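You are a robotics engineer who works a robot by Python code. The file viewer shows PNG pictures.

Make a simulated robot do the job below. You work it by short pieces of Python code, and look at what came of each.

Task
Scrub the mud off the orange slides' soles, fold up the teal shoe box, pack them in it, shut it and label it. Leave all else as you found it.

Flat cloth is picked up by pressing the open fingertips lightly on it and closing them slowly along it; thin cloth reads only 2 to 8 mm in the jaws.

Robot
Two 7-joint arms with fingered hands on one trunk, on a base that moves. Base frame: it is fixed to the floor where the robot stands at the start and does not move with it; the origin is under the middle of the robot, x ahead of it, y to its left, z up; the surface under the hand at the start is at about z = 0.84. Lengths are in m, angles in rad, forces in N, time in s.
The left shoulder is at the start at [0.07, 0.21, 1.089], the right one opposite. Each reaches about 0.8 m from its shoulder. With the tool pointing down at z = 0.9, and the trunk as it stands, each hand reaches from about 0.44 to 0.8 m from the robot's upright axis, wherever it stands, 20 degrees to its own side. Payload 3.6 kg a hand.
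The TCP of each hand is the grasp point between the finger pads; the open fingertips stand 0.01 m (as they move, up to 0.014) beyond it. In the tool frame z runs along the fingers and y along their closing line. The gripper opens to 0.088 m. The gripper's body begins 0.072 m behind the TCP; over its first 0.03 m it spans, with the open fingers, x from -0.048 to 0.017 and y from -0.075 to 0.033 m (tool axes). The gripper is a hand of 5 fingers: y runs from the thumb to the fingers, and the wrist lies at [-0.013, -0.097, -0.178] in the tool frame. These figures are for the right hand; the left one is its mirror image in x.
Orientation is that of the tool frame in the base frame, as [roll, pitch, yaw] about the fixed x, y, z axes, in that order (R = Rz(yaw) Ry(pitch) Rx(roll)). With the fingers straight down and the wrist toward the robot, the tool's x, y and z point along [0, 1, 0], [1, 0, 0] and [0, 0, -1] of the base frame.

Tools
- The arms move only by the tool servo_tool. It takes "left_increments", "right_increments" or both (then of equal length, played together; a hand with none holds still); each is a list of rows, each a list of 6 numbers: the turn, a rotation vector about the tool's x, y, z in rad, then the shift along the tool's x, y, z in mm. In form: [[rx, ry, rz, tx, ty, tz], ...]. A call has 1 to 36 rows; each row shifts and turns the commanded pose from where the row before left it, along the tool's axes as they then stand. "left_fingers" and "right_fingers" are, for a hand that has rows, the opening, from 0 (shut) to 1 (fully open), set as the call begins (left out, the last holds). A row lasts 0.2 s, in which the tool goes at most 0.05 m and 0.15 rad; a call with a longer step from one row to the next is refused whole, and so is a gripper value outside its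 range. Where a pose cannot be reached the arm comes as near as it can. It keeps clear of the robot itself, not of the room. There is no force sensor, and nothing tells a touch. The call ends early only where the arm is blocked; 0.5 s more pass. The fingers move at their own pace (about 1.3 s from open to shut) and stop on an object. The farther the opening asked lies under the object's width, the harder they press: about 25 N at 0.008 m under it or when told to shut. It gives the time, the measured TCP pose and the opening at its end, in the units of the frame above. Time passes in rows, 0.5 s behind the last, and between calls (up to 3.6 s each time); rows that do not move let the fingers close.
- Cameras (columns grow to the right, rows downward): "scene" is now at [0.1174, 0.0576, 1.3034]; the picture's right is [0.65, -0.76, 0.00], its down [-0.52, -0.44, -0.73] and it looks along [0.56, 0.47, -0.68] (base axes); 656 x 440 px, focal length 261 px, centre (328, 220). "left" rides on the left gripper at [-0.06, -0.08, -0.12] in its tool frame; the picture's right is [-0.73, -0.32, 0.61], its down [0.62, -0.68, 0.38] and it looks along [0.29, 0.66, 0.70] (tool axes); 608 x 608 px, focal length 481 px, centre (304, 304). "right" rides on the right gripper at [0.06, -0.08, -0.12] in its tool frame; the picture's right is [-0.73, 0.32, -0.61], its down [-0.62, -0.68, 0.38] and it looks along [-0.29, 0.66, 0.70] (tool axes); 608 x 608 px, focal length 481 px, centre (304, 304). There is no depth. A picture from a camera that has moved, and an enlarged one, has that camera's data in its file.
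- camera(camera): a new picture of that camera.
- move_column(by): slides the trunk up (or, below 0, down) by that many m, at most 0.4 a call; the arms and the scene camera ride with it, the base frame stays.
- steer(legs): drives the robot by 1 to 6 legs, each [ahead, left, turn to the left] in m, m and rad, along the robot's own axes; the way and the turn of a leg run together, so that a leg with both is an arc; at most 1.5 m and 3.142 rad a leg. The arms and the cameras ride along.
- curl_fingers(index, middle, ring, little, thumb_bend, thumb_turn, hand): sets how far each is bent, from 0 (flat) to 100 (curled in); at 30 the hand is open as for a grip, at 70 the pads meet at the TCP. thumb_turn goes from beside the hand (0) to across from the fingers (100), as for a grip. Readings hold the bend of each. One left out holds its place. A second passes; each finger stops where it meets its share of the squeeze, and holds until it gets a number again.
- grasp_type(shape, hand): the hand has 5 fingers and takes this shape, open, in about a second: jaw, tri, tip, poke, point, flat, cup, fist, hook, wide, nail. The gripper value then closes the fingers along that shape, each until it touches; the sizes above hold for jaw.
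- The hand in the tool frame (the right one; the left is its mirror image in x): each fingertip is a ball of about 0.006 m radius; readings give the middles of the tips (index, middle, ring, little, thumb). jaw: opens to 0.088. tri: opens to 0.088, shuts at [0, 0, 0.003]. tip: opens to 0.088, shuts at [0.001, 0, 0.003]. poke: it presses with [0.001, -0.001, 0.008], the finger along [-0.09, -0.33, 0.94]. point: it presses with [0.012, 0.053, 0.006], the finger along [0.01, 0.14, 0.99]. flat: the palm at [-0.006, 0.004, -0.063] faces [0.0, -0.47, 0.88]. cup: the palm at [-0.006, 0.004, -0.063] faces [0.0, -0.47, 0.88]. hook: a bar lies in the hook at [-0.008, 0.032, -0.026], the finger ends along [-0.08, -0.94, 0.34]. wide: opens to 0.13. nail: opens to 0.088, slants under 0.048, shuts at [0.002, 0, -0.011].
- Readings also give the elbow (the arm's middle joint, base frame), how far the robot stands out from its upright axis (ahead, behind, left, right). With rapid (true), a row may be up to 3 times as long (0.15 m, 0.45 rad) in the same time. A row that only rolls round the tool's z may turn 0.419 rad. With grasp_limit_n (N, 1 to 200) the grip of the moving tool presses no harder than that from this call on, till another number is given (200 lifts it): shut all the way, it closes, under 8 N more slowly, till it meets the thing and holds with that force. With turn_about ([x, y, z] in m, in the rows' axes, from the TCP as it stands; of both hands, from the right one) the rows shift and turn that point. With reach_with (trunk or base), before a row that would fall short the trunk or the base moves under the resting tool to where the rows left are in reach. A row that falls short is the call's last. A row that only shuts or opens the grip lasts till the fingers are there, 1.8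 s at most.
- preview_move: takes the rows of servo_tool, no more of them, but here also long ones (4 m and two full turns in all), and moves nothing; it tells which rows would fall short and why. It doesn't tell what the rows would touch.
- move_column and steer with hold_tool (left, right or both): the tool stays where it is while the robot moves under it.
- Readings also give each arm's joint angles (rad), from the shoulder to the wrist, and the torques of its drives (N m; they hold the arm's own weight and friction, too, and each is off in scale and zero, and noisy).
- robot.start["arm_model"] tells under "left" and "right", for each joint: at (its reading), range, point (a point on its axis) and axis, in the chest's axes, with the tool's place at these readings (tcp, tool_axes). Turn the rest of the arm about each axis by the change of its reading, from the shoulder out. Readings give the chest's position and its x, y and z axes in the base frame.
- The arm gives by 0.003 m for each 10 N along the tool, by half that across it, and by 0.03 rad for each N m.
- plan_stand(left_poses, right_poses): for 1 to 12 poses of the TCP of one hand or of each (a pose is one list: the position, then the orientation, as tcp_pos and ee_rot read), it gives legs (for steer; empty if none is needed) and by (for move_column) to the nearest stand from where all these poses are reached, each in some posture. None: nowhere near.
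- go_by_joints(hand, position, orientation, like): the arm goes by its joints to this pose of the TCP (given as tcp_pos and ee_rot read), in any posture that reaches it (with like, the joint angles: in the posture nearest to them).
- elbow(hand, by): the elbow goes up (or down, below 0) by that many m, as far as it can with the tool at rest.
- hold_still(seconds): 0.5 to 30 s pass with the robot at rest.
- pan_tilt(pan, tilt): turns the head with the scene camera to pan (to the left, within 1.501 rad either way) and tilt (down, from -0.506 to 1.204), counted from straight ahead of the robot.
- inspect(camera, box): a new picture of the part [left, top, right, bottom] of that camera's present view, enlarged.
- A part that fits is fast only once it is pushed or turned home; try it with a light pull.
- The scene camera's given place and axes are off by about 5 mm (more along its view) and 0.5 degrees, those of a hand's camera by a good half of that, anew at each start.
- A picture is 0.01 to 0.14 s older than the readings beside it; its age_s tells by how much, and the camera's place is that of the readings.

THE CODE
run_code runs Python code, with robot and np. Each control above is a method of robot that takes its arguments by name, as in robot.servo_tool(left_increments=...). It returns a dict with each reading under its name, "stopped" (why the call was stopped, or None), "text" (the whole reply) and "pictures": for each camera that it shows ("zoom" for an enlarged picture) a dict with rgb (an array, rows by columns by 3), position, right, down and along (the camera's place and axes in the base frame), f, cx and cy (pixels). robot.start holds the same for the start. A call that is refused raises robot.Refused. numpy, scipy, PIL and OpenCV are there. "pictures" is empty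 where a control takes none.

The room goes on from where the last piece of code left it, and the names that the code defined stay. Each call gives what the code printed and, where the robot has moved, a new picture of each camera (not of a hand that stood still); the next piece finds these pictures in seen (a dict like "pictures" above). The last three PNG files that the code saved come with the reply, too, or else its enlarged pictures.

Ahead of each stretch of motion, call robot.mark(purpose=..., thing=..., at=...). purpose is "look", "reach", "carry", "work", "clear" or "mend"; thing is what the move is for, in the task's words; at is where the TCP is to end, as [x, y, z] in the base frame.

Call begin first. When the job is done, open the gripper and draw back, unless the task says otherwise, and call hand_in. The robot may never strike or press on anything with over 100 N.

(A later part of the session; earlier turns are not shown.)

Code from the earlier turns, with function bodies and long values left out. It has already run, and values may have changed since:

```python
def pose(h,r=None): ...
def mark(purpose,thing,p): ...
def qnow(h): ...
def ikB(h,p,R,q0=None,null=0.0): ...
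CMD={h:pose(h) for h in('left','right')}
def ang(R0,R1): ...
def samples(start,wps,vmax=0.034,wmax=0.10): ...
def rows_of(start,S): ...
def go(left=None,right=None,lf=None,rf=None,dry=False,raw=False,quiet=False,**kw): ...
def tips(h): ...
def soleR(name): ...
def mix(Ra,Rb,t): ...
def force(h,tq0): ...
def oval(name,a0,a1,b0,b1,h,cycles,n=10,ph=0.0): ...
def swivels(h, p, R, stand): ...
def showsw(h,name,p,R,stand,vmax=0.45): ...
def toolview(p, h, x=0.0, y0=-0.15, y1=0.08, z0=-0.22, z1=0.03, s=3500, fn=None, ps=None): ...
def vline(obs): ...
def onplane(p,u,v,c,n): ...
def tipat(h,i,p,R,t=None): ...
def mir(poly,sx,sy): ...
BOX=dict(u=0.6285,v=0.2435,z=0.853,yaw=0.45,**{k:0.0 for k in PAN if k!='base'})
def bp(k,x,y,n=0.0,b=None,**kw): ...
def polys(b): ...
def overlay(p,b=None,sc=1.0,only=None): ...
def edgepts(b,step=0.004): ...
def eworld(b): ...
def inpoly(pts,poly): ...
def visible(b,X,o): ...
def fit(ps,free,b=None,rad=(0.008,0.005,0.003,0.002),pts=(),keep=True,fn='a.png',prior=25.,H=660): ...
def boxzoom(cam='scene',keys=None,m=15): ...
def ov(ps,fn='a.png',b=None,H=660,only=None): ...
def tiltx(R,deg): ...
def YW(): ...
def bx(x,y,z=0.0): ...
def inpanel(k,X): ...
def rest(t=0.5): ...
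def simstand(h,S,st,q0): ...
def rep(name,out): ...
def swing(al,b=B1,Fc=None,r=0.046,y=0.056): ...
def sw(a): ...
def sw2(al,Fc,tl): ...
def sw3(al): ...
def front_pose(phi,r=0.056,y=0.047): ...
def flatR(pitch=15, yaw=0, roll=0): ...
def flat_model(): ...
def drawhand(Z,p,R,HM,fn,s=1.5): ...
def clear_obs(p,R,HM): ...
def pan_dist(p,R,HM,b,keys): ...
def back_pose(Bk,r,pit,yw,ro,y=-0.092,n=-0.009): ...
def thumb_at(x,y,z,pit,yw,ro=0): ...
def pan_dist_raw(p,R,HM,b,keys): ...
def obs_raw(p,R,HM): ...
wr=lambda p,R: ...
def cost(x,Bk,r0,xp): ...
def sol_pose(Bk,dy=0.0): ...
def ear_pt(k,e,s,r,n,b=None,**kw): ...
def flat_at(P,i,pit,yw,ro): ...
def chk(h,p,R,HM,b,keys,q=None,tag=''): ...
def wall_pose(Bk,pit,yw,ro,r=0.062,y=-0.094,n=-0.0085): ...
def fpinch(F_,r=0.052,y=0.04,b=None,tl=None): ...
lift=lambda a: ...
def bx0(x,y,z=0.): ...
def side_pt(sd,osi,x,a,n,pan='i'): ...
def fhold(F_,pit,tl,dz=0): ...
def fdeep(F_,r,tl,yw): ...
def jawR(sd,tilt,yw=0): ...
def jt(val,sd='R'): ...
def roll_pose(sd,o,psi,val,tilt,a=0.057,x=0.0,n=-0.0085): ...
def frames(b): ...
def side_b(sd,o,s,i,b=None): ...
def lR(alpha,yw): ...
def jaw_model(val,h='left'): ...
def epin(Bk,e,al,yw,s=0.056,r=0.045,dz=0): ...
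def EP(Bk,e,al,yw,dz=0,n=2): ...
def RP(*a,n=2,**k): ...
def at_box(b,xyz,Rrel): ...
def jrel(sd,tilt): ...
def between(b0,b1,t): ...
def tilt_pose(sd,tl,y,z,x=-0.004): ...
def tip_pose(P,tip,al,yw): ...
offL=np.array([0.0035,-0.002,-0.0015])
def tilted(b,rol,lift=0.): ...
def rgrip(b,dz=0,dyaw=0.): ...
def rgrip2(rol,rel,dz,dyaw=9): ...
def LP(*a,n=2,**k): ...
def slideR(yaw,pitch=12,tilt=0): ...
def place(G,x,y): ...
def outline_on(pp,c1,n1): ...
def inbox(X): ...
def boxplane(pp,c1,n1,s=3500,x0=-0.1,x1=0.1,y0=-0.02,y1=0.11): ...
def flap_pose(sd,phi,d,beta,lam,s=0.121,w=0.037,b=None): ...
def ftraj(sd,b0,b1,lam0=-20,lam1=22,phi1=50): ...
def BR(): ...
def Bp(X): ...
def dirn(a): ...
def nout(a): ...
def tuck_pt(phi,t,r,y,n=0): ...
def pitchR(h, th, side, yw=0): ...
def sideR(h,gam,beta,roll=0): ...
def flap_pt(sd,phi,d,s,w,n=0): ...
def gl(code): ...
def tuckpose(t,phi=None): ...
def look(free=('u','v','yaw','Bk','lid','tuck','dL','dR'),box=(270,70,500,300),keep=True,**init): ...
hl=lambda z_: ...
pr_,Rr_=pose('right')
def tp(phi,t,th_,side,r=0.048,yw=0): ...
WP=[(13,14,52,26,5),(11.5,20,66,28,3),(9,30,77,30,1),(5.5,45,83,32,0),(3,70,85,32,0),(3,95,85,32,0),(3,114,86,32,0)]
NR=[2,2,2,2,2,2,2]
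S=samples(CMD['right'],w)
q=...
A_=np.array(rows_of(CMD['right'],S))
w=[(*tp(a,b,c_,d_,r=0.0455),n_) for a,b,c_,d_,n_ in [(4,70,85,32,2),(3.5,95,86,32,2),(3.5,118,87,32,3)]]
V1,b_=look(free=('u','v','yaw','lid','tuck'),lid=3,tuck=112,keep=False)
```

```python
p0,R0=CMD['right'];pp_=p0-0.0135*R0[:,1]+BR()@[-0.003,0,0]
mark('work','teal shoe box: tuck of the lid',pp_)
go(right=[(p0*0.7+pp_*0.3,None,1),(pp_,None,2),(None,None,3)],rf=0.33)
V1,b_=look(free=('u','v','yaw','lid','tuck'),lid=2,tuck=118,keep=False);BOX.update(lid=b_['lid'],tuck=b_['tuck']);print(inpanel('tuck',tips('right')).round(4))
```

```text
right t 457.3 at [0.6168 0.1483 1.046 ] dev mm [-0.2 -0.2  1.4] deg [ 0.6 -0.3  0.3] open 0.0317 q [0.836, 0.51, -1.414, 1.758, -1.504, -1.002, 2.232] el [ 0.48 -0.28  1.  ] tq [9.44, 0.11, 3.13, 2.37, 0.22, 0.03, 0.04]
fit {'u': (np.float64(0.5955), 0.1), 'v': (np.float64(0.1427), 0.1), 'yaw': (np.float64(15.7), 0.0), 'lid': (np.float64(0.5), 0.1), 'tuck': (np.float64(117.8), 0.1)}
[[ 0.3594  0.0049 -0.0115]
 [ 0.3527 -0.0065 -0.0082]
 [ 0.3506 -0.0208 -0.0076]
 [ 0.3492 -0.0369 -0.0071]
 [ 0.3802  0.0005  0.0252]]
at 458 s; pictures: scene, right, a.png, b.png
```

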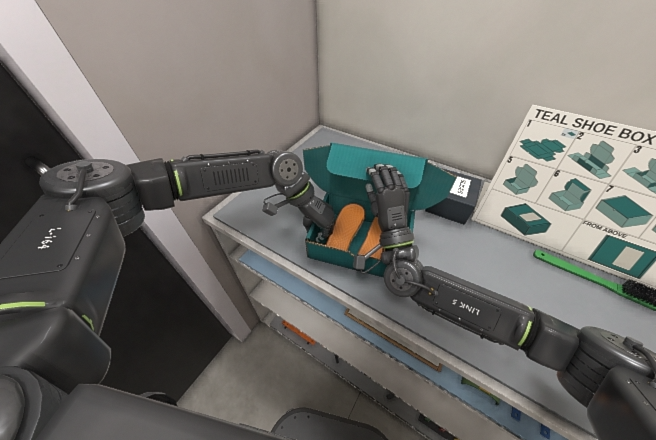

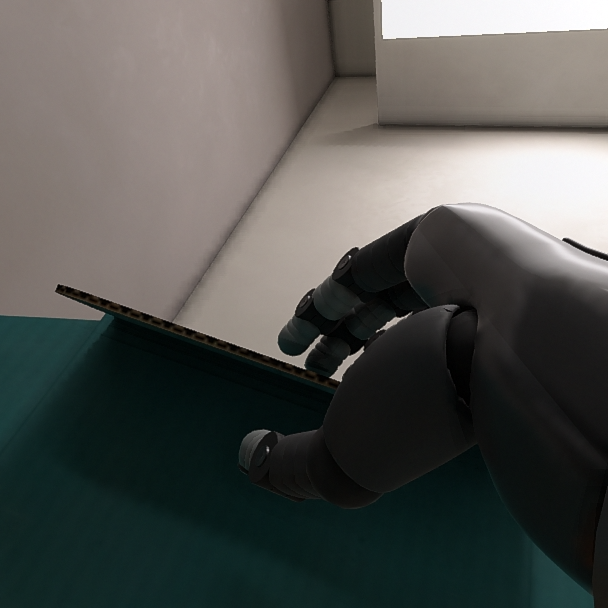

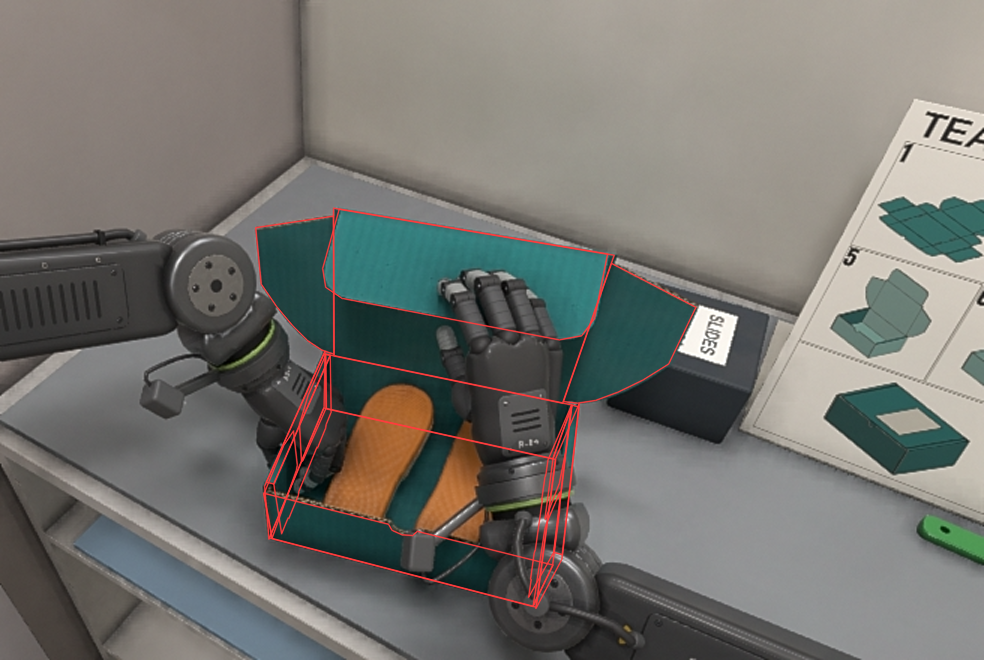

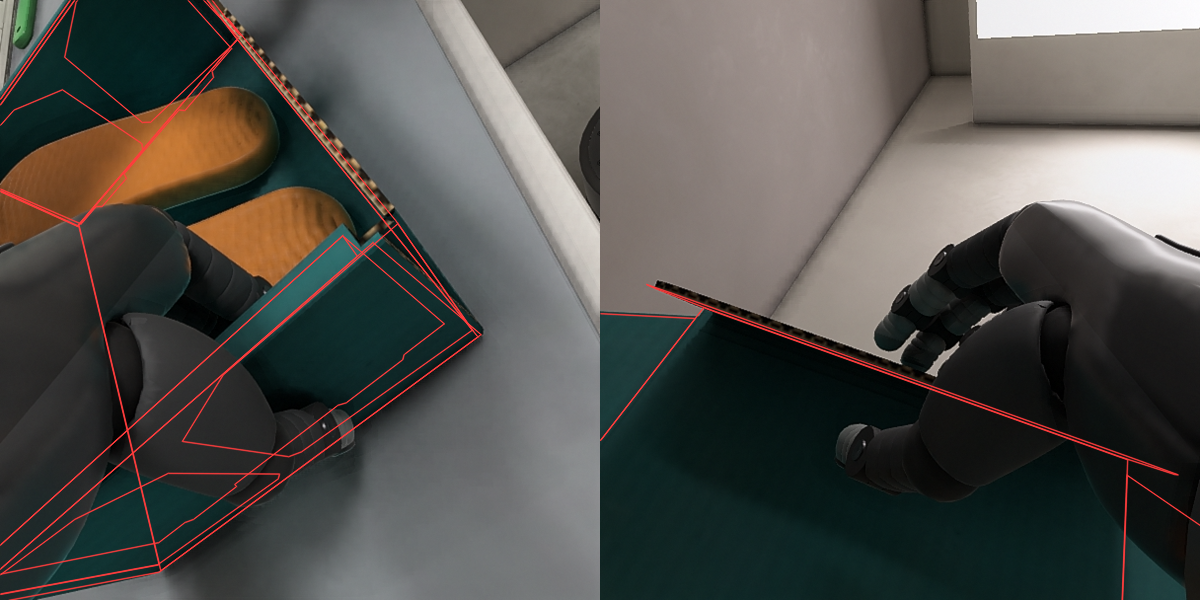

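```python
BOX.update(u=0.5952,v=0.1427,yaw=15.7,lid=0.5,dL=0,dR=2)
HS=(('left','L'),('right','R'))
OFF={'left':offL,'right':np.array([0.0005,-0.001,0.0])}
def Rflap(sd,beta,lam): return flap_pose(sd,0,0,beta,lam)[1]
def fpin(h,sd,phi,d,R,s=0.112,w=0.044): return Bp(flap_pt(sd,phi,d,s,w))-0.003*R[:,2]+OFF[h]
bt=dict(BOX,tuck=58)
PL={}
for beta in (30,38):
  print('beta',beta)
  for h,sd in HS:
    sg=1 if sd=='L' else -1;Rf=Rflap(sd,beta,-42);pf=fpin(h,sd,1.5,0,Rf);p0,R0=CMD[h]
    if h=='right':
        w0=[(p0+BR()@[-0.006,0,0.025],None,2),(p0+BR()@[-0.045,-0.012,0.045],mix(R0,Rf,0.1),2)]
        w1=[(Bp([-0.005,-0.12,0.215]),mix(R0,Rf,0.5),4),(pf+BR()@[-0.035,sg*0.06,0.008],mix(R0,Rf,0.85),3),(pf+BR()@[0.002,sg*0.05,0.004],Rf,3),(pf+BR()@[0.001,sg*0.02,0],Rf,2),(pf,Rf,2)]
    else:
        w0=[(p0+[0,0,0.012],None,2),(p0+[0,0,0.05],None,2)]
        w1=[(Bp([-0.025,0.125,0.125]),mix(R0,Rf,0.15),3),(Bp([0.0,0.18,0.17]),mix(R0,Rf,0.5),6),(pf+BR()@[-0.025,sg*0.065,0.004],mix(R0,Rf,0.85),6),(pf+BR()@[0.002,sg*0.05,0.002],Rf,3),(pf+BR()@[0.001,sg*0.02,0],Rf,2),(pf,Rf,2)]
    S=samples(CMD[h],w0);S+=samples(S[-1],w1);q=qnow(h);print(h,np.degrees(ang(R0,Rf)).round(),np.linalg.norm(np.array(rows_of(CMD[h],S))[:,:3],axis=1).max())
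    for i,(p,R) in enumerate(S):
        if i%2 or i>len(S)-6: q=chk(h,p,R,jaw_model(0.5,h),bt,['lid','tuck','d'+sd,'F','s'+sd],q,tag=str(i))
        else: q=ikB(h,p,R,q)[0]
    for d in (25,50,70,96): q=chk(h,fpin(h,sd,1.5,d,Rf),Rf,jaw_model(0.03,h),dict(bt,**{'d'+sd:d}),['lid','tuck'],q,tag='d%d'%d)
    PL[beta,h]=(w0,w1,pf,Rf)
```

```text
beta 30
left 132.0 0.14459736032450787
1 0.0001 [ 1.39  0.71 -1.68  1.48  1.89 -1.03 -1.02] el [0.27 0.41 1.14] {'mat': 0.017} {'sL': (0.004, 33)}
3 0.0 [ 1.46  0.73 -1.66  1.52  1.92 -1.09 -0.98] el [0.26 0.41 1.16] {} {'sL': (0.015, 29)}
5 0.0 [ 1.47  0.84 -1.59  1.58  2.01 -1.05 -0.89] el [0.24 0.43 1.17] {} {}
7 0.0 [ 1.45  0.96 -1.53  1.63  2.11 -0.95 -0.81] el [0.2  0.44 1.17] {} {}
9 0.0 [ 1.4   1.06 -1.48  1.65  2.21 -0.82 -0.74] el [0.17 0.45 1.16] {} {}
11 0.0 [ 1.33  1.15 -1.44  1.68  2.33 -0.65 -0.69] el [0.14 0.46 1.16] {} {}
13 0.0 [ 1.25  1.22 -1.4   1.72  2.45 -0.46 -0.64] el [0.12 0.46 1.15] {} {}
15 0.0 [ 1.17  1.25 -1.36  1.76  2.57 -0.25 -0.59] el [0.11 0.46 1.15] {} {}
17 0.0 [ 1.09  1.24 -1.31  1.8   2.67 -0.02 -0.54] el [0.11 0.46 1.14] {} {}
19 0.0 [ 1.04  1.19 -1.29  1.85  2.75  0.27 -0.46] el [0.12 0.46 1.12] {} {}
21 0.0 [ 1.01  1.1  -1.28  1.87  2.81  0.51 -0.42] el [0.14 0.45 1.11] {} {'dL': (0.012, 29)}
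22 0.0 [ 1.02  1.07 -1.29  1.88  2.81  0.55 -0.43] el [0.15 0.45 1.11] {} {'dL': (0.009, 29)}
23 0.0 [ 1.02  1.05 -1.3   1.9   2.82  0.6  -0.45] el [0.16 0.45 1.1 ] {} {'dL': (0.01, 29)}
24 0.0 [ 1.03  1.02 -1.31  1.92  2.83  0.63 -0.47] el [0.16 0.44 1.1 ] {} {'dL': (0.011, 29)}
25 0.0001 [ 1.03  1.01 -1.32  1.92  2.84  0.65 -0.48] el [0.17 0.44 1.1 ] {} {'dL': (0.011, 29)}
d25 0.0 [ 1.01  1.04 -1.32  2.    2.82  0.7  -0.47] el [0.16 0.44 1.1 ] {} {}
d50 0.0 [ 0.99  1.04 -1.32  2.07  2.81  0.76 -0.48] el [0.15 0.44 1.1 ] {} {}
d70 0.0 [ 0.99  1.03 -1.33  2.1   2.81  0.81 -0.5 ] el [0.16 0.44 1.09] {} {}
d96 0.0 [ 0.99  0.98 -1.34  2.12  2.82  0.87 -0.52] el [0.17 0.44 1.09] {} {}
right 68.0 0.15330797347749092
1 0.0 [ 0.85  0.52 -1.39  1.82 -1.42 -0.97  2.14] el [ 0.48 -0.29  1.01] {} {'tuck': (-0.004, 16)}
3 0.0 [ 0.79  0.57 -1.35  2.05 -1.27 -1.03  1.98] el [ 0.47 -0.3   1.  ] {} {'tuck': (0.014, 10)}
5 0.0 [ 0.74  0.68 -1.29  2.14 -1.15 -1.06  2.08] el [ 0.46 -0.34  1.  ] {} {'tuck': (0.014, 11)}
7 0.0 [ 0.68  0.85 -1.19  2.23 -0.94 -1.07  2.25] el [ 0.45 -0.39  1.02] {} {}
9 0.0 [ 0.67  1.04 -1.09  2.23 -0.65 -0.98  2.48] el [ 0.44 -0.44  1.06] {} {}
11 0.0 [ 0.73  1.06 -1.05  2.15 -0.4  -0.89  2.52] el [ 0.44 -0.44  1.07] {} {}
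13 0.0 [ 0.79  0.99 -1.06  2.08 -0.26 -0.89  2.48] el [ 0.46 -0.42  1.06] {} {'dR': (0.014, 29)}
14 0.0 [ 0.8   0.95 -1.07  2.07 -0.28 -0.92  2.47] el [ 0.46 -0.41  1.06] {} {'dR': (0.009, 29)}
15 0.0 [ 0.8   0.9  -1.08  2.07 -0.29 -0.96  2.45] el [ 0.47 -0.4   1.05] {} {'dR': (0.011, 29)}
16 0.0 [ 0.81  0.86 -1.09  2.07 -0.29 -0.99  2.44] el [ 0.47 -0.39  1.05] {} {'dR': (0.012, 29)}
17 0.0001 [ 0.81  0.84 -1.09  2.06 -0.29 -1.    2.43] el [ 0.47 -0.38  1.04] {} {'dR': (0.013, 29)}
d25 0.0 [ 0.79  0.85 -1.1   2.13 -0.32 -1.06  2.43] el [ 0.47 -0.38  1.04] {} {}
d50 0.0 [ 0.78  0.83 -1.11  2.17 -0.34 -1.11  2.42] el [ 0.47 -0.38  1.03] {} {}
d70 0.0 [ 0.77  0.79 -1.13  2.19 -0.35 -1.16  2.4 ] el [ 0.47 -0.37  1.03] {} {}
d96 0.0 [ 0.78  0.73 -1.14  2.17 -0.37 -1.2   2.38] el [ 0.47 -0.35  1.02] {} {}
beta 38
left 127.0 0.13914676156466724
1 0.0001 [ 1.39  0.71 -1.68  1.48  1.89 -1.03 -1.02] el [0.27 0.41 1.14] {'mat': 0.017} {'sL': (0.004, 33)}
3 0.0 [ 1.46  0.73 -1.66  1.52  1.92 -1.09 -0.98] el [0.26 0.41 1.16] {} {'sL': (0.015, 29)}
5 0.0 [ 1.48  0.84 -1.6   1.59  1.99 -1.04 -0.88] el [0.24 0.43 1.17] {} {}
7 0.0 [ 1.46  0.96 -1.54  1.65  2.07 -0.94 -0.79] el [0.2  0.44 1.17] {} {}
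9 0.0 [ 1.42  1.07 -1.5   1.68  2.16 -0.8  -0.72] el [0.17 0.45 1.16] {} {}
11 0.0 [ 1.36  1.16 -1.46  1.72  2.24 -0.63 -0.65] el [0.14 0.46 1.16] {} {}
13 0.0 [ 1.3   1.22 -1.45  1.76  2.31 -0.43 -0.56] el [0.12 0.46 1.16] {} {}
15 0.0001 [ 1.27  1.26 -1.46  1.79  2.36 -0.22 -0.45] el [0.11 0.46 1.16] {} {}
17 0.0 [ 1.41  1.25 -1.67  1.83  2.38  0.06 -0.27] el [0.11 0.46 1.17] {} {}
19 0.0001 [ 1.53  1.19 -1.87  1.87  2.59  0.38 -0.25] el [0.13 0.46 1.18] {} {}
21 0.0 [ 1.52  1.1  -1.88  1.89  2.72  0.61 -0.24] el [0.16 0.46 1.17] {} {'dL': (0.013, 29)}
22 0.0 [ 1.52  1.07 -1.89  1.9   2.74  0.65 -0.25] el [0.17 0.45 1.17] {} {'dL': (0.009, 29)}
23 0.0 [ 1.52  1.04 -1.89  1.92  2.76  0.7  -0.27] el [0.18 0.45 1.17] {} {'dL': (0.01, 29)}
24 0.0 [ 1.52  1.01 -1.9   1.93  2.78  0.74 -0.28] el [0.19 0.45 1.17] {} {'dL': (0.011, 29)}
25 0.0001 [ 1.52  0.99 -1.9   1.94  2.79  0.76 -0.29] el [0.19 0.45 1.17] {} {'dL': (0.011, 29)}
d25 0.0 [ 1.52  1.03 -1.91  2.02  2.79  0.81 -0.31] el [0.18 0.45 1.17] {} {}
d50 0.0 [ 1.51  1.03 -1.91  2.08  2.79  0.87 -0.33] el [0.18 0.45 1.17] {} {}
d70 0.0 [ 1.51  1.01 -1.91  2.12  2.8   0.92 -0.34] el [0.19 0.45 1.17] {} {}
d96 0.0 [ 1.5   0.96 -1.91  2.13  2.82  0.99 -0.36] el [0.2  0.44 1.17] {} {}
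right 64.0 0.14296610058516165
1 0.0 [ 0.85  0.52 -1.39  1.82 -1.42 -0.97  2.14] el [ 0.48 -0.29  1.01] {} {'tuck': (-0.004, 16)}
3 0.0 [ 0.79  0.57 -1.35  2.05 -1.26 -1.03  1.96] el [ 0.47 -0.3   1.  ] {} {'tuck': (0.014, 10)}
5 0.0 [ 0.74  0.68 -1.29  2.15 -1.13 -1.06  2.03] el [ 0.46 -0.34  1.  ] {} {'tuck': (0.014, 11)}
7 0.0 [ 0.69  0.85 -1.2   2.25 -0.9  -1.08  2.16] el [ 0.45 -0.39  1.02] {} {}
9 0.0 [ 0.69  1.05 -1.09  2.25 -0.6  -0.99  2.34] el [ 0.44 -0.44  1.06] {} {}
11 0.0 [ 0.76  1.06 -1.06  2.17 -0.35 -0.92  2.36] el [ 0.45 -0.44  1.07] {} {}
13 0.0 [ 0.82  0.99 -1.07  2.09 -0.21 -0.93  2.32] el [ 0.46 -0.42  1.07] {} {'dR': (0.015, 29)}
14 0.0 [ 0.83  0.94 -1.08  2.08 -0.22 -0.96  2.3 ] el [ 0.47 -0.41  1.06] {} {'dR': (0.009, 29)}
15 0.0 [ 0.83  0.89 -1.09  2.08 -0.24 -1.    2.29] el [ 0.47 -0.39  1.05] {} {'dR': (0.011, 29)}
16 0.0 [ 0.84  0.86 -1.1   2.08 -0.24 -1.03  2.28] el [ 0.47 -0.38  1.05] {} {'dR': (0.012, 29)}
17 0.0001 [ 0.85  0.83 -1.1   2.07 -0.25 -1.04  2.27] el [ 0.48 -0.38  1.05] {} {'dR': (0.013, 29)}
d25 0.0 [ 0.82  0.84 -1.11  2.14 -0.27 -1.1   2.27] el [ 0.47 -0.38  1.04] {} {}
d50 0.0 [ 0.81  0.82 -1.12  2.18 -0.29 -1.16  2.26] el [ 0.47 -0.37  1.04] {} {}
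d70 0.0 [ 0.81  0.78 -1.14  2.2  -0.31 -1.2   2.25] el [ 0.47 -0.36  1.03] {} {}
d96 0.0 [ 0.82  0.72 -1.15  2.18 -0.33 -1.25  2.23] el [ 0.48 -0.35  1.03] {} {}
at 458 s; pictures: none, as the robot has not moved
```

```python
PL={}
for h,sd in HS:
    sg=1 if sd=='L' else -1;Rf=Rflap(sd,34,-42);pf=fpin(h,sd,1.5,0,Rf);p0,R0=CMD[h]
    if h=='right':
        w0=[(p0+BR()@[-0.006,0,0.025],None,2),(p0+BR()@[-0.045,-0.012,0.047],mix(R0,Rf,0.1),3)]
        w1=[(Bp([-0.005,-0.11,0.22]),mix(R0,Rf,0.45),7),(pf+BR()@[-0.035,sg*0.06,0.008],mix(R0,Rf,0.85),7),(pf+BR()@[0.001,sg*0.05,0.004],Rf,3),(pf+BR()@[0.0,sg*0.02,0],Rf,2),(pf,Rf,2)]
    else:
        Rm=sideR('left',0,62)
        w0=[(p0+[0,0,0.012],None,2),(p0+[0,0,0.062],None,3)]
        w1=[(Bp([-0.025,0.135,0.125]),mix(R0,Rm,0.22),3),(Bp([-0.01,0.18,0.165]),mix(R0,Rm,0.95),8),(pf+BR()@[-0.02,sg*0.065,0.003],mix(Rm,Rf,0.62),4),(pf+BR()@[0.001,sg*0.045,0.002],mix(Rm,Rf,0.95),3),(pf+BR()@[0.0,sg*0.02,0],Rf,1),(pf,Rf,2)]
    S=samples(CMD[h],w0);S+=samples(S[-1],w1);q=qnow(h);A_=np.array(rows_of(CMD[h],S));print(h,len(S),np.linalg.norm(A_[:,:3],axis=1).max(),np.linalg.norm(A_[:,3:],axis=1).max())
    for i,(p,R) in enumerate(S):
        if i%2 or i>len(S)-8: q=chk(h,p,R,jaw_model(0.5,h),bt,['lid','tuck','d'+sd,'F','s'+sd],q,tag=str(i))
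        else: q=ikB(h,p,R,q)[0]
    for d in (25,50,70,96): q=chk(h,fpin(h,sd,1.5,d,Rf),Rf,jaw_model(0.03,h),dict(bt,**{'d'+sd:d}),['lid','tuck'],q,tag='d%d'%d)
    PL[h]=(w0,w1,pf,Rf)
    print(robot.preview_move(**{h+'_increments':A_.tolist()})['text'][:600])
```

```text
left 26 0.1693015555481553 25.099800796022258
1 0.0001 [ 1.39  0.71 -1.68  1.48  1.89 -1.03 -1.02] el [0.27 0.41 1.14] {'mat': 0.017} {'sL': (0.004, 33)}
3 0.0 [ 1.46  0.73 -1.66  1.52  1.92 -1.09 -0.98] el [0.26 0.41 1.16] {} {'sL': (0.016, 29)}
5 0.0 [ 1.49  0.77 -1.64  1.55  1.94 -1.1  -0.9 ] el [0.25 0.42 1.17] {} {'sL': (0.013, 5)}
7 0.0 [ 1.53  0.88 -1.62  1.61  1.98 -1.05 -0.69] el [0.22 0.43 1.18] {} {}
9 0.0 [ 1.55  0.96 -1.63  1.66  1.96 -0.94 -0.43] el [0.2  0.44 1.18] {} {}
11 0.0 [ 1.59  1.04 -1.67  1.74  1.86 -0.82 -0.06] el [0.18 0.45 1.19] {} {}
13 0.0 [ 1.63  1.11 -1.72  1.82  1.7  -0.73  0.36] el [0.16 0.46 1.2 ] {} {}
15 0.0 [ 1.67  1.16 -1.75  1.88  1.54 -0.69  0.74] el [0.14 0.46 1.2 ] {} {}
17 0.0002 [ 1.62  1.22 -1.74  1.88  1.32 -0.49  1.07] el [0.13 0.46 1.19] {} {}
19 0.0 [ 1.36  1.21 -1.54  1.86  0.61 -0.34  1.77] el [0.13 0.46 1.16] {} {}
20 0.0001 [ 1.16  1.18 -1.34  1.87  0.29 -0.38  2.05] el [0.13 0.46 1.14] {} {}
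21 0.0001 [ 0.99  1.13 -1.18  1.88  0.05 -0.43  2.24] el [0.13 0.45 1.11] {} {}
22 0.0 [ 0.89  1.07 -1.09  1.88 -0.1  -0.49  2.35] el [0.14 0.45 1.09] {} {'dL': (0.012, 29)}
23 0.0 [ 0.84  1.01 -1.05  1.92 -0.19 -0.58  2.39] el [0.15 0.44 1.08] {} {'dL': (0.011, 29)}
24 0.0 [ 0.84  0.98 -1.06  1.93 -0.19 -0.62  2.37] el [0.16 0.43 1.07] {} {'dL': (0.011, 29)}
25 0.0001 [ 0.85  0.96 -1.07  1.93 -0.19 -0.64  2.37] el [0.16 0.43 1.07] {} {'dL': (0.011, 29)}
d25 0.0 [ 0.81  0.99 -1.06  2.01 -0.21 -0.68  2.38] el [0.15 0.43 1.07] {} {}
d50 0.0 [ 0.79  1.   -1.06  2.07 -0.23 -0.74  2.39] el [0.15 0.43 1.07] {} {}
d70 0.0 [ 0.78  0.98 -1.07  2.11 -0.24 -0.79  2.38] el [0.15 0.43 1.06] {} {}
d96 0.0 [ 0.79  0.93 -1.08  2.12 -0.25 -0.85  2.35] el [0.16 0.42 1.05] {} {}
every row is in reach
left fingertips at the last pose, as now bent (base frame): [[0.517, 0.472, 1.046], [0.514, 0.479, 1.033], [0.506, 0.486, 1.024], [0.493, 0.492, 1.016], [0.51, 0.461, 1.036]]
right 26 0.07159102801798292 19.64296693299549
1 0.0 [ 0.85  0.52 -1.39  1.82 -1.42 -0.97  2.14] el [ 0.48 -0.29  1.01] {} {'tuck': (-0.004, 16)}
3 0.0 [ 0.81  0.56 -1.35  2.   -1.3  -1.01  2.01] el [ 0.48 -0.3   1.  ] {} {'tuck': (0.005, 10)}
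5 0.0001 [ 0.79  0.58 -1.34  2.07 -1.24 -1.04  1.98] el [ 0.47 -0.31  1.  ] {} {'tuck': (0.012, 10)}
7 0.0 [ 0.76  0.65 -1.3   2.12 -1.17 -1.05  2.03] el [ 0.47 -0.33  1.  ] {} {'tuck': (0.01, 10)}
9 0.0 [ 0.73  0.74 -1.26  2.18 -1.07 -1.07  2.1 ] el [ 0.46 -0.36  1.01] {} {'tuck': (0.013, 0)}
11 0.0 [ 0.7   0.82 -1.21  2.22 -0.96 -1.07  2.18] el [ 0.45 -0.38  1.02] {} {}
13 0.0 [ 0.69  0.92 -1.16  2.25 -0.85 -1.05  2.27] el [ 0.45 -0.4   1.03] {} {}
15 0.0 [ 0.68  1.02 -1.12  2.25 -0.72 -1.01  2.38] el [ 0.44 -0.43  1.05] {} {}
17 0.0 [ 0.69  1.08 -1.08  2.23 -0.57 -0.95  2.45] el [ 0.44 -0.44  1.07] {} {}
19 0.0 [ 0.75  1.06 -1.07  2.17 -0.39 -0.91  2.45] el [ 0.44 -0.44  1.07] {} {}
20 0.0 [ 0.79  1.03 -1.06  2.12 -0.28 -0.9   2.42] el [ 0.45 -0.43  1.07] {} {}
21 0.0 [ 0.81  0.99 -1.07  2.09 -0.24 -0.91  2.4 ] el [ 0.46 -0.42  1.07] {} {'dR': (0.016, 29)}
22 0.0 [ 0.82  0.95 -1.08  2.08 -0.25 -0.94  2.39] el [ 0.46 -0.41  1.06] {} {'dR': (0.01, 29)}
23 0.0 [ 0.82  0.9  -1.09  2.08 -0.26 -0.98  2.38] el [ 0.47 -0.39  1.05] {} {'dR': (0.012, 29)}
24 0.0 [ 0.83  0.86 -1.1   2.07 -0.27 -1.01  2.36] el [ 0.47 -0.38  1.05] {} {'dR': (0.012, 29)}
25 0.0001 [ 0.83  0.84 -1.11  2.07 -0.27 -1.02  2.35] el [ 0.47 -0.38  1.05] {} {'dR': (0.013, 29)}
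d25 0.0 [ 0.81  0.85 -1.11  2.13 -0.29 -1.08  2.35] el [ 0.47 -0.38  1.04] {} {}
d50 0.0 [ 0.8   0.83 -1.12  2.18 -0.31 -1.14  2.34] el [ 0.47 -0.38  1.04] {} {}
d70 0.0 [ 0.8   0.79 -1.14  2.19 -0.33 -1.18  2.33] el [ 0.47 -0.37  1.03] {} {}
d96 0.0 [ 0.8   0.72 -1.15  2.18 -0.35 -1.23  2.31] el [ 0.48 -0.35  1.02] {} {}
every row is in reach
right fingertips at the last pose, as now bent (base frame): [[0.691, 0.224, 1.051], [0.694, 0.218, 1.039], [0.699, 0.208, 1.029], [0.701, 0.194, 1.023], [0.653, 0.224, 1.031]]
at 458 s; pictures: scene
```

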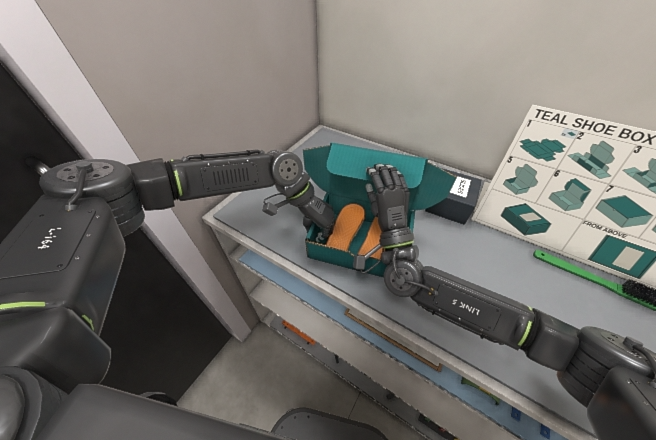

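```python
mark('clear','teal shoe box: tuck and left wall',PL['right'][0][-1][0])
pl0=CMD['left'][0]
go(left=[(pl0+[0,0,0.002],None,2),(pl0+[0,0,0.016],None,2),(pl0+[0,0,0.072],None,3)],right=[(PL['right'][0][0][0],None,3),(PL['right'][0][1][0],PL['right'][0][1][1],4)],lf=0.22,rf=0.5)
V1,b_=look(free=('u','v','yaw','Bk','lid','tuck','dL','dR'),lid=0.5,tuck=58,keep=False)
```

```text
left t 460.3 at [0.536  0.2394 0.9431] dev mm [-5.5  1.7  1.6] deg [ 0.1 -0.4  0.3] open 0.0192 q [1.501, 0.759, -1.642, 1.597, 1.909, -1.112, -0.92] el [0.26 0.42 1.17] tq [9.95, 1.43, 6.12, 0.68, 0.16, 0.35, 0.03]
right t 460.3 at [0.5778 0.1261 1.0912] dev mm [ 0.9  1.3 -0.4] deg [ 0.4 -0.1  0.5] open 0.0439 q [0.777, 0.576, -1.335, 2.068, -1.283, -1.025, 1.981] el [ 0.47 -0.31  1.  ] tq [9.72, -0.07, 4.04, 3.52, -0.46, -0.16, 0.04]
fit {'u': (np.float64(0.5965), 0.1), 'v': (np.float64(0.1445), 0.1), 'yaw': (np.float64(16.0), 0.0), 'Bk': (np.float64(90.3), 0.3), 'lid': (np.float64(2.3), 0.4), 'tuck': (np.float64(61.6), 0.2), 'dL': (np.float64(8.6), 1.2), 'dR': (np.float64(7.8), 0.6)}
at 460 s; pictures: scene, right, left, a.png, b.png
```

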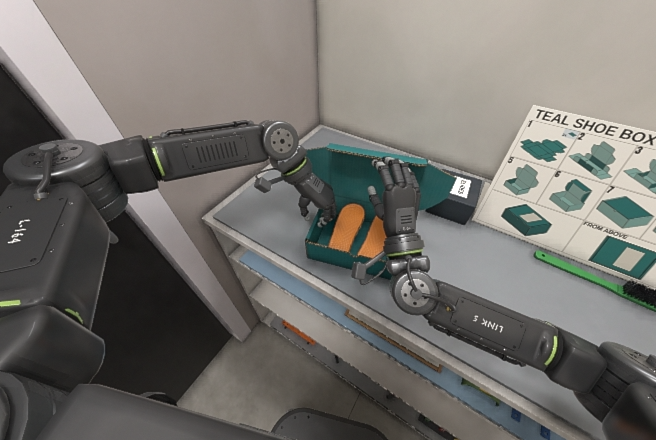

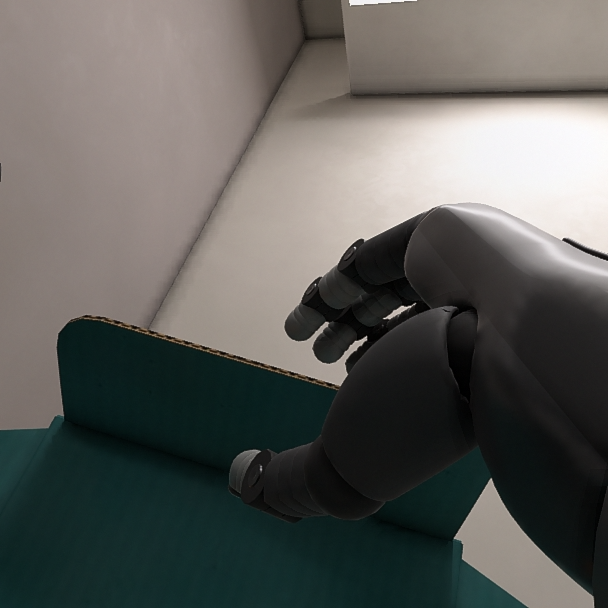

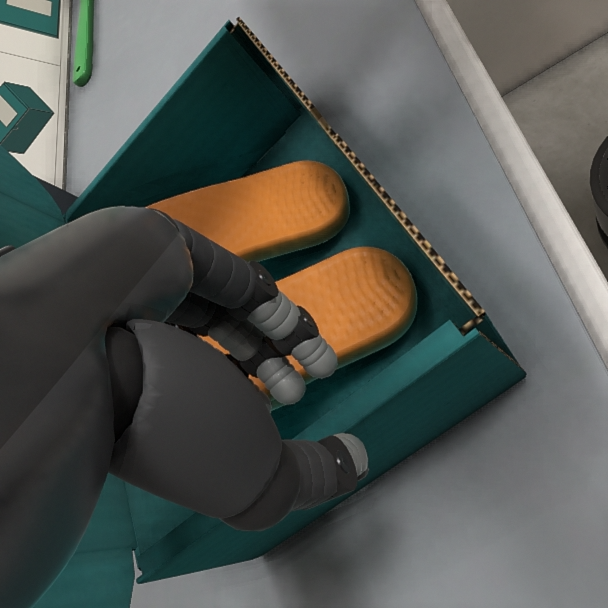

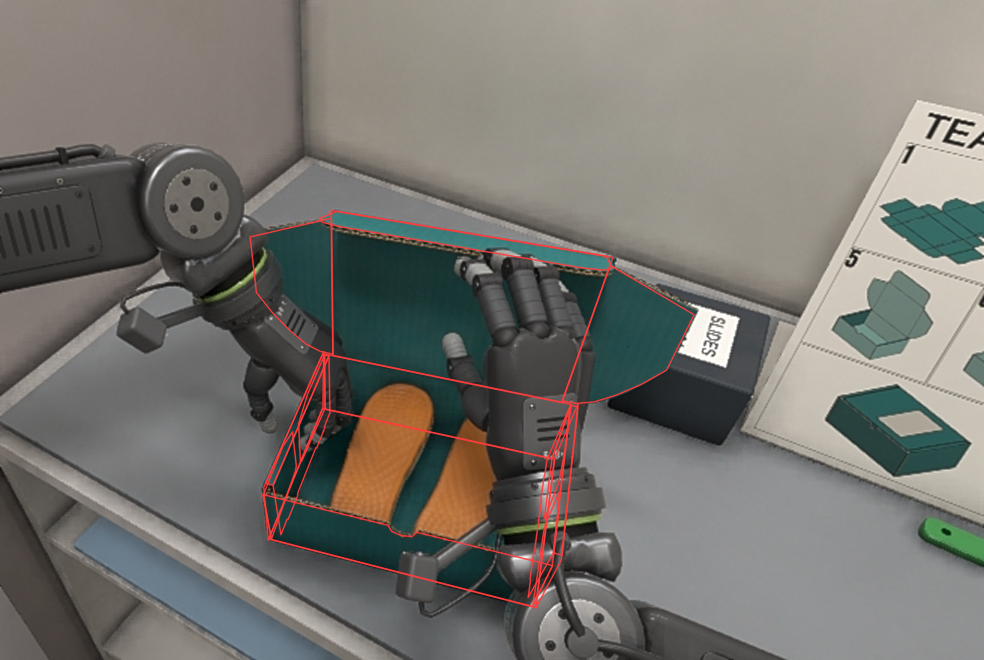

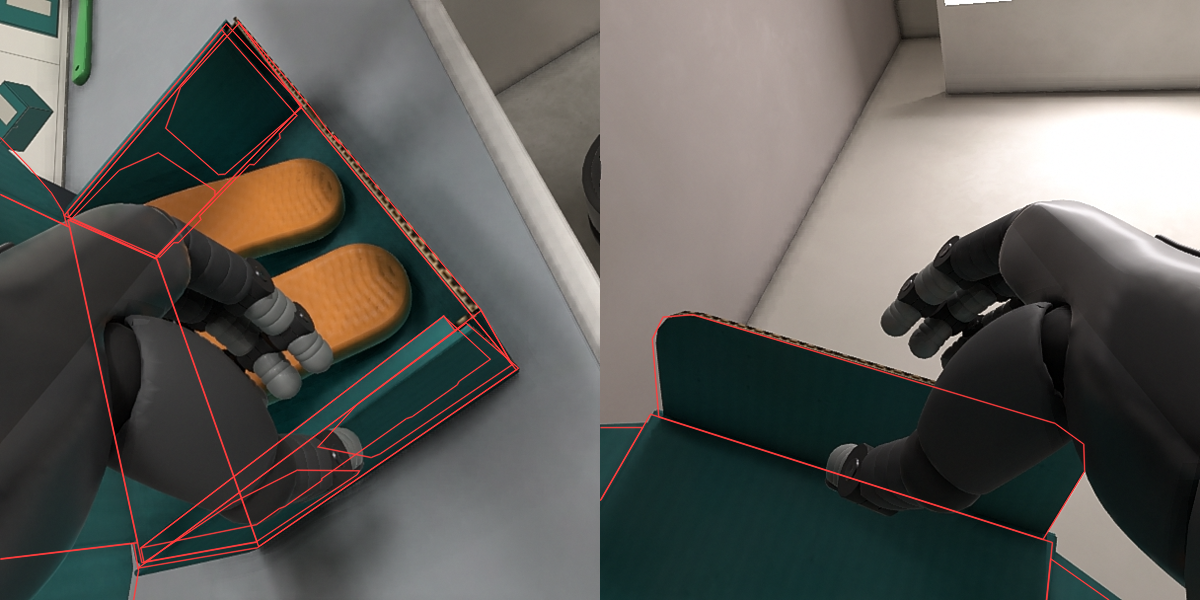

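```python
BOX.update(u=0.596,v=0.144,yaw=16.0,Bk=90.5,lid=1.8,tuck=61.6,dL=2,dR=3)
PL={};WW={}
for h,sd in HS:
    sg=1 if sd=='L' else -1;Rf=Rflap(sd,34,-42);pf=fpin(h,sd,2.2,2,Rf);p0,R0=CMD[h]
    if h=='right':
        w1=[(Bp([-0.005,-0.11,0.222]),mix(R0,Rf,0.45),8),(pf+BR()@[-0.035,sg*0.06,0.008],mix(R0,Rf,0.85),7),(pf+BR()@[0.001,sg*0.05,0.004],Rf,3),(pf+BR()@[0.0,sg*0.02,0],Rf,2),(pf,Rf,2)]
    else:
        Rm=sideR('left',8,68)
        w1=[(Bp([-0.026,0.135,0.125]),mix(R0,Rm,0.2),3),(Bp([-0.005,0.185,0.17]),mix(R0,Rm,0.96),10),(pf+BR()@[-0.02,sg*0.065,0.003],mix(Rm,Rf,0.5),3),(pf+BR()@[0.002,sg*0.046,0.002],mix(Rm,Rf,0.9),3),(pf+BR()@[0.0,sg*0.02,0],Rf,1),(pf,Rf,2)]
    S=samples(CMD[h],w1);q=qnow(h);A_=np.array(rows_of(CMD[h],S));print(h,len(S),np.linalg.norm(A_[:,:3],axis=1).max(),np.linalg.norm(A_[:,3:],axis=1).max())
    for i,(p,R) in enumerate(S):
        if i%3==0 or i>len(S)-9: q=chk(h,p,R,jaw_model(0.5,h),BOX,['lid','tuck','d'+sd,'F','s'+sd],q,tag=str(i))
        else: q=ikB(h,p,R,q)[0]
    PL[h]=(pf,Rf);WW[h]=w1
```

```text
left 22 0.1818833869437602 28.249967927043876
0 0.0 [ 1.51  0.78 -1.63  1.58  1.93 -1.1  -0.87] el [0.25 0.42 1.17] {} {'sL': (0.018, 5)}
3 0.0 [ 1.56  0.93 -1.63  1.68  1.91 -0.99 -0.53] el [0.21 0.44 1.18] {} {}
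6 0.0 [ 1.61  1.04 -1.68  1.81  1.73 -0.83 -0.01] el [0.18 0.46 1.19] {} {}
9 0.0 [ 1.67  1.1  -1.73  1.92  1.43 -0.79  0.62] el [0.16 0.46 1.2 ] {} {}
12 0.0 [ 1.68  1.15 -1.72  1.96  1.25 -0.83  1.08] el [0.15 0.46 1.2 ] {} {}
14 0.0001 [ 1.6   1.19 -1.68  1.92  1.03 -0.61  1.36] el [0.13 0.47 1.19] {} {}
15 0.0 [ 1.5   1.2  -1.63  1.9   0.76 -0.49  1.64] el [0.13 0.46 1.18] {} {}
16 0.0002 [ 1.35  1.18 -1.52  1.9   0.45 -0.47  1.94] el [0.14 0.46 1.16] {} {}
17 0.0 [ 1.19  1.16 -1.39  1.91  0.17 -0.48  2.19] el [0.14 0.46 1.14] {} {}
18 0.0 [ 1.04  1.11 -1.27  1.91 -0.07 -0.52  2.38] el [0.14 0.46 1.12] {} {'dL': (0.012, 29)}
19 0.0001 [ 0.93  1.04 -1.19  1.94 -0.25 -0.62  2.5 ] el [0.15 0.45 1.09] {} {'dL': (0.012, 29)}
20 0.0 [ 0.94  1.01 -1.2   1.95 -0.24 -0.66  2.49] el [0.16 0.44 1.09] {} {'dL': (0.012, 29)}
21 0.0001 [ 0.94  1.   -1.2   1.96 -0.24 -0.68  2.48] el [0.16 0.44 1.09] {} {'dL': (0.012, 29)}
right 22 0.07047956451900868 19.07784475688425
0 0.0002 [ 0.77  0.59 -1.32  2.08 -1.25 -1.03  1.97] el [ 0.47 -0.31  1.  ] {} {'tuck': (0.009, 10)}
3 0.0 [ 0.73  0.67 -1.27  2.16 -1.12 -1.06  2.03] el [ 0.47 -0.33  1.  ] {} {'tuck': (0.004, 10)}
6 0.0 [ 0.7   0.78 -1.2   2.24 -0.95 -1.08  2.12] el [ 0.46 -0.37  1.01] {} {'tuck': (0.008, 0)}
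9 0.0 [ 0.67  0.91 -1.13  2.28 -0.78 -1.06  2.25] el [ 0.45 -0.4   1.03] {} {}
12 0.0 [ 0.65  1.06 -1.06  2.26 -0.61 -0.98  2.41] el [ 0.44 -0.44  1.06] {} {}
14 0.0 [ 0.68  1.09 -1.04  2.22 -0.47 -0.92  2.45] el [ 0.44 -0.44  1.07] {} {}
15 0.0 [ 0.72  1.07 -1.03  2.18 -0.38 -0.91  2.44] el [ 0.44 -0.44  1.07] {} {}
16 0.0 [ 0.76  1.04 -1.03  2.13 -0.28 -0.9   2.41] el [ 0.45 -0.43  1.07] {} {}
17 0.0 [ 0.78  1.   -1.04  2.1  -0.24 -0.9   2.39] el [ 0.46 -0.42  1.07] {} {'dR': (0.016, 29)}
18 0.0 [ 0.79  0.95 -1.05  2.1  -0.25 -0.93  2.38] el [ 0.46 -0.41  1.06] {} {'dR': (0.011, 29)}
19 0.0 [ 0.79  0.91 -1.06  2.1  -0.26 -0.97  2.36] el [ 0.47 -0.39  1.05] {} {'dR': (0.013, 29)}
20 0.0 [ 0.8   0.87 -1.07  2.09 -0.27 -1.    2.35] el [ 0.47 -0.38  1.05] {} {'dR': (0.014, 29)}
21 0.0001 [ 0.81  0.84 -1.08  2.09 -0.27 -1.02  2.34] el [ 0.47 -0.38  1.04] {} {'dR': (0.014, 29)}
at 460 s; pictures: none, as the robot has not moved
```

```python
for h,sd in HS:
    sg=1 if sd=='L' else -1;pf,Rf=PL[h];p0,R0=CMD[h]
    if h=='right':
        w1=[(Bp([-0.022,-0.04,0.232]),mix(R0,Rf,0.15),4),(Bp([-0.01,-0.12,0.22]),mix(R0,Rf,0.5),7),(pf+BR()@[-0.035,sg*0.06,0.008],mix(R0,Rf,0.85),7),(pf+BR()@[0.002,sg*0.048,0.004],Rf,4),(pf+BR()@[0.001,sg*0.02,0],Rf,2),(pf,Rf,2)]
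    else:
        w1=[(Bp([-0.026,0.135,0.125]),mix(R0,Rm,0.2),3),(Bp([-0.005,0.185,0.17]),mix(R0,Rm,0.96),11),(pf+BR()@[-0.02,sg*0.065,0.003],mix(Rm,Rf,0.48),4),(pf+BR()@[0.002,sg*0.046,0.002],mix(Rm,Rf,0.92),4),(pf+BR()@[0.001,sg*0.02,0],Rf,2),(pf,Rf,2)]
    WW[h]=w1;S=samples(CMD[h],w1);A_=np.array(rows_of(CMD[h],S));print(h,len(S),np.linalg.norm(A_[:,:3],axis=1).round(2))
mark('reach','teal shoe box: both dust flaps',PL['right'][0])
go(left=WW['left'],right=WW['right'],lf=0.5,rf=0.5)
V1,b_=look(free=('u','v','yaw','Bk','lid','tuck','dL','dR'),box=(230,70,520,300),keep=False)
print(inpanel('dL',tips('left')).round(4));print(inpanel('dR',tips('right')).round(4))
```

```text
left 26 [0.08 0.14 0.14 0.12 0.13 0.13 0.14 0.14 0.13 0.13 0.12 0.11 0.1  0.09
 0.09 0.12 0.13 0.12 0.11 0.11 0.1  0.07 0.05 0.02 0.   0.  ]
right 26 [0.02 0.04 0.05 0.05 0.05 0.05 0.05 0.05 0.05 0.05 0.05 0.05 0.05 0.05
 0.05 0.05 0.05 0.05 0.05 0.05 0.04 0.02 0.   0.   0.   0.  ]
left t 466.1 at [0.6212 0.3042 1.0415] dev mm [-4.9  0.3  2.9] deg [-0.1 -0.3  0. ] open 0.0429 q [0.937, 1.012, -1.187, 1.984, -0.232, -0.686, 2.473] el [0.16 0.44 1.09] tq [7.83, 3.67, 5.74, 3.1, -0.36, 0.15, 0.01]
right t 466.1 at [0.7066 0.0207 1.0376] dev mm [ 1.7  0.9 -2.5] deg [ 0.5 -0.1  0.3] open 0.0439 q [0.817, 0.85, -1.091, 2.08, -0.279, -1.004, 2.363] el [ 0.47 -0.38  1.04] tq [10.14, 2.16, 4.67, 2.72, -0.6, 0.23, -0.01]
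fit {'u': (np.float64(0.5956), 0.1), 'v': (np.float64(0.1442), 0.1), 'yaw': (np.float64(15.7), 0.0), 'Bk': (np.float64(91.7), 0.4), 'lid': (np.float64(0.0), 0.5), 'tuck': (np.float64(62.3), 0.2), 'dL': (np.float64(-2.3), 0.6), 'dR': (np.float64(5.4), 0.5)}
[[ 0.281   0.1568 -0.02  ]
 [ 0.2691  0.1655 -0.0194]
 [ 0.2592  0.1755 -0.0191]
 [ 0.2543  0.1895 -0.0125]
 [ 0.2573  0.131   0.0253]]
[[ 0.2773 -0.1584 -0.0245]
 [ 0.2654 -0.1663 -0.0248]
 [ 0.2552 -0.1772 -0.0239]
 [ 0.2507 -0.1898 -0.0179]
 [ 0.2543 -0.1336  0.0204]]
at 466 s; pictures: scene, right, left, a.png, b.png
```

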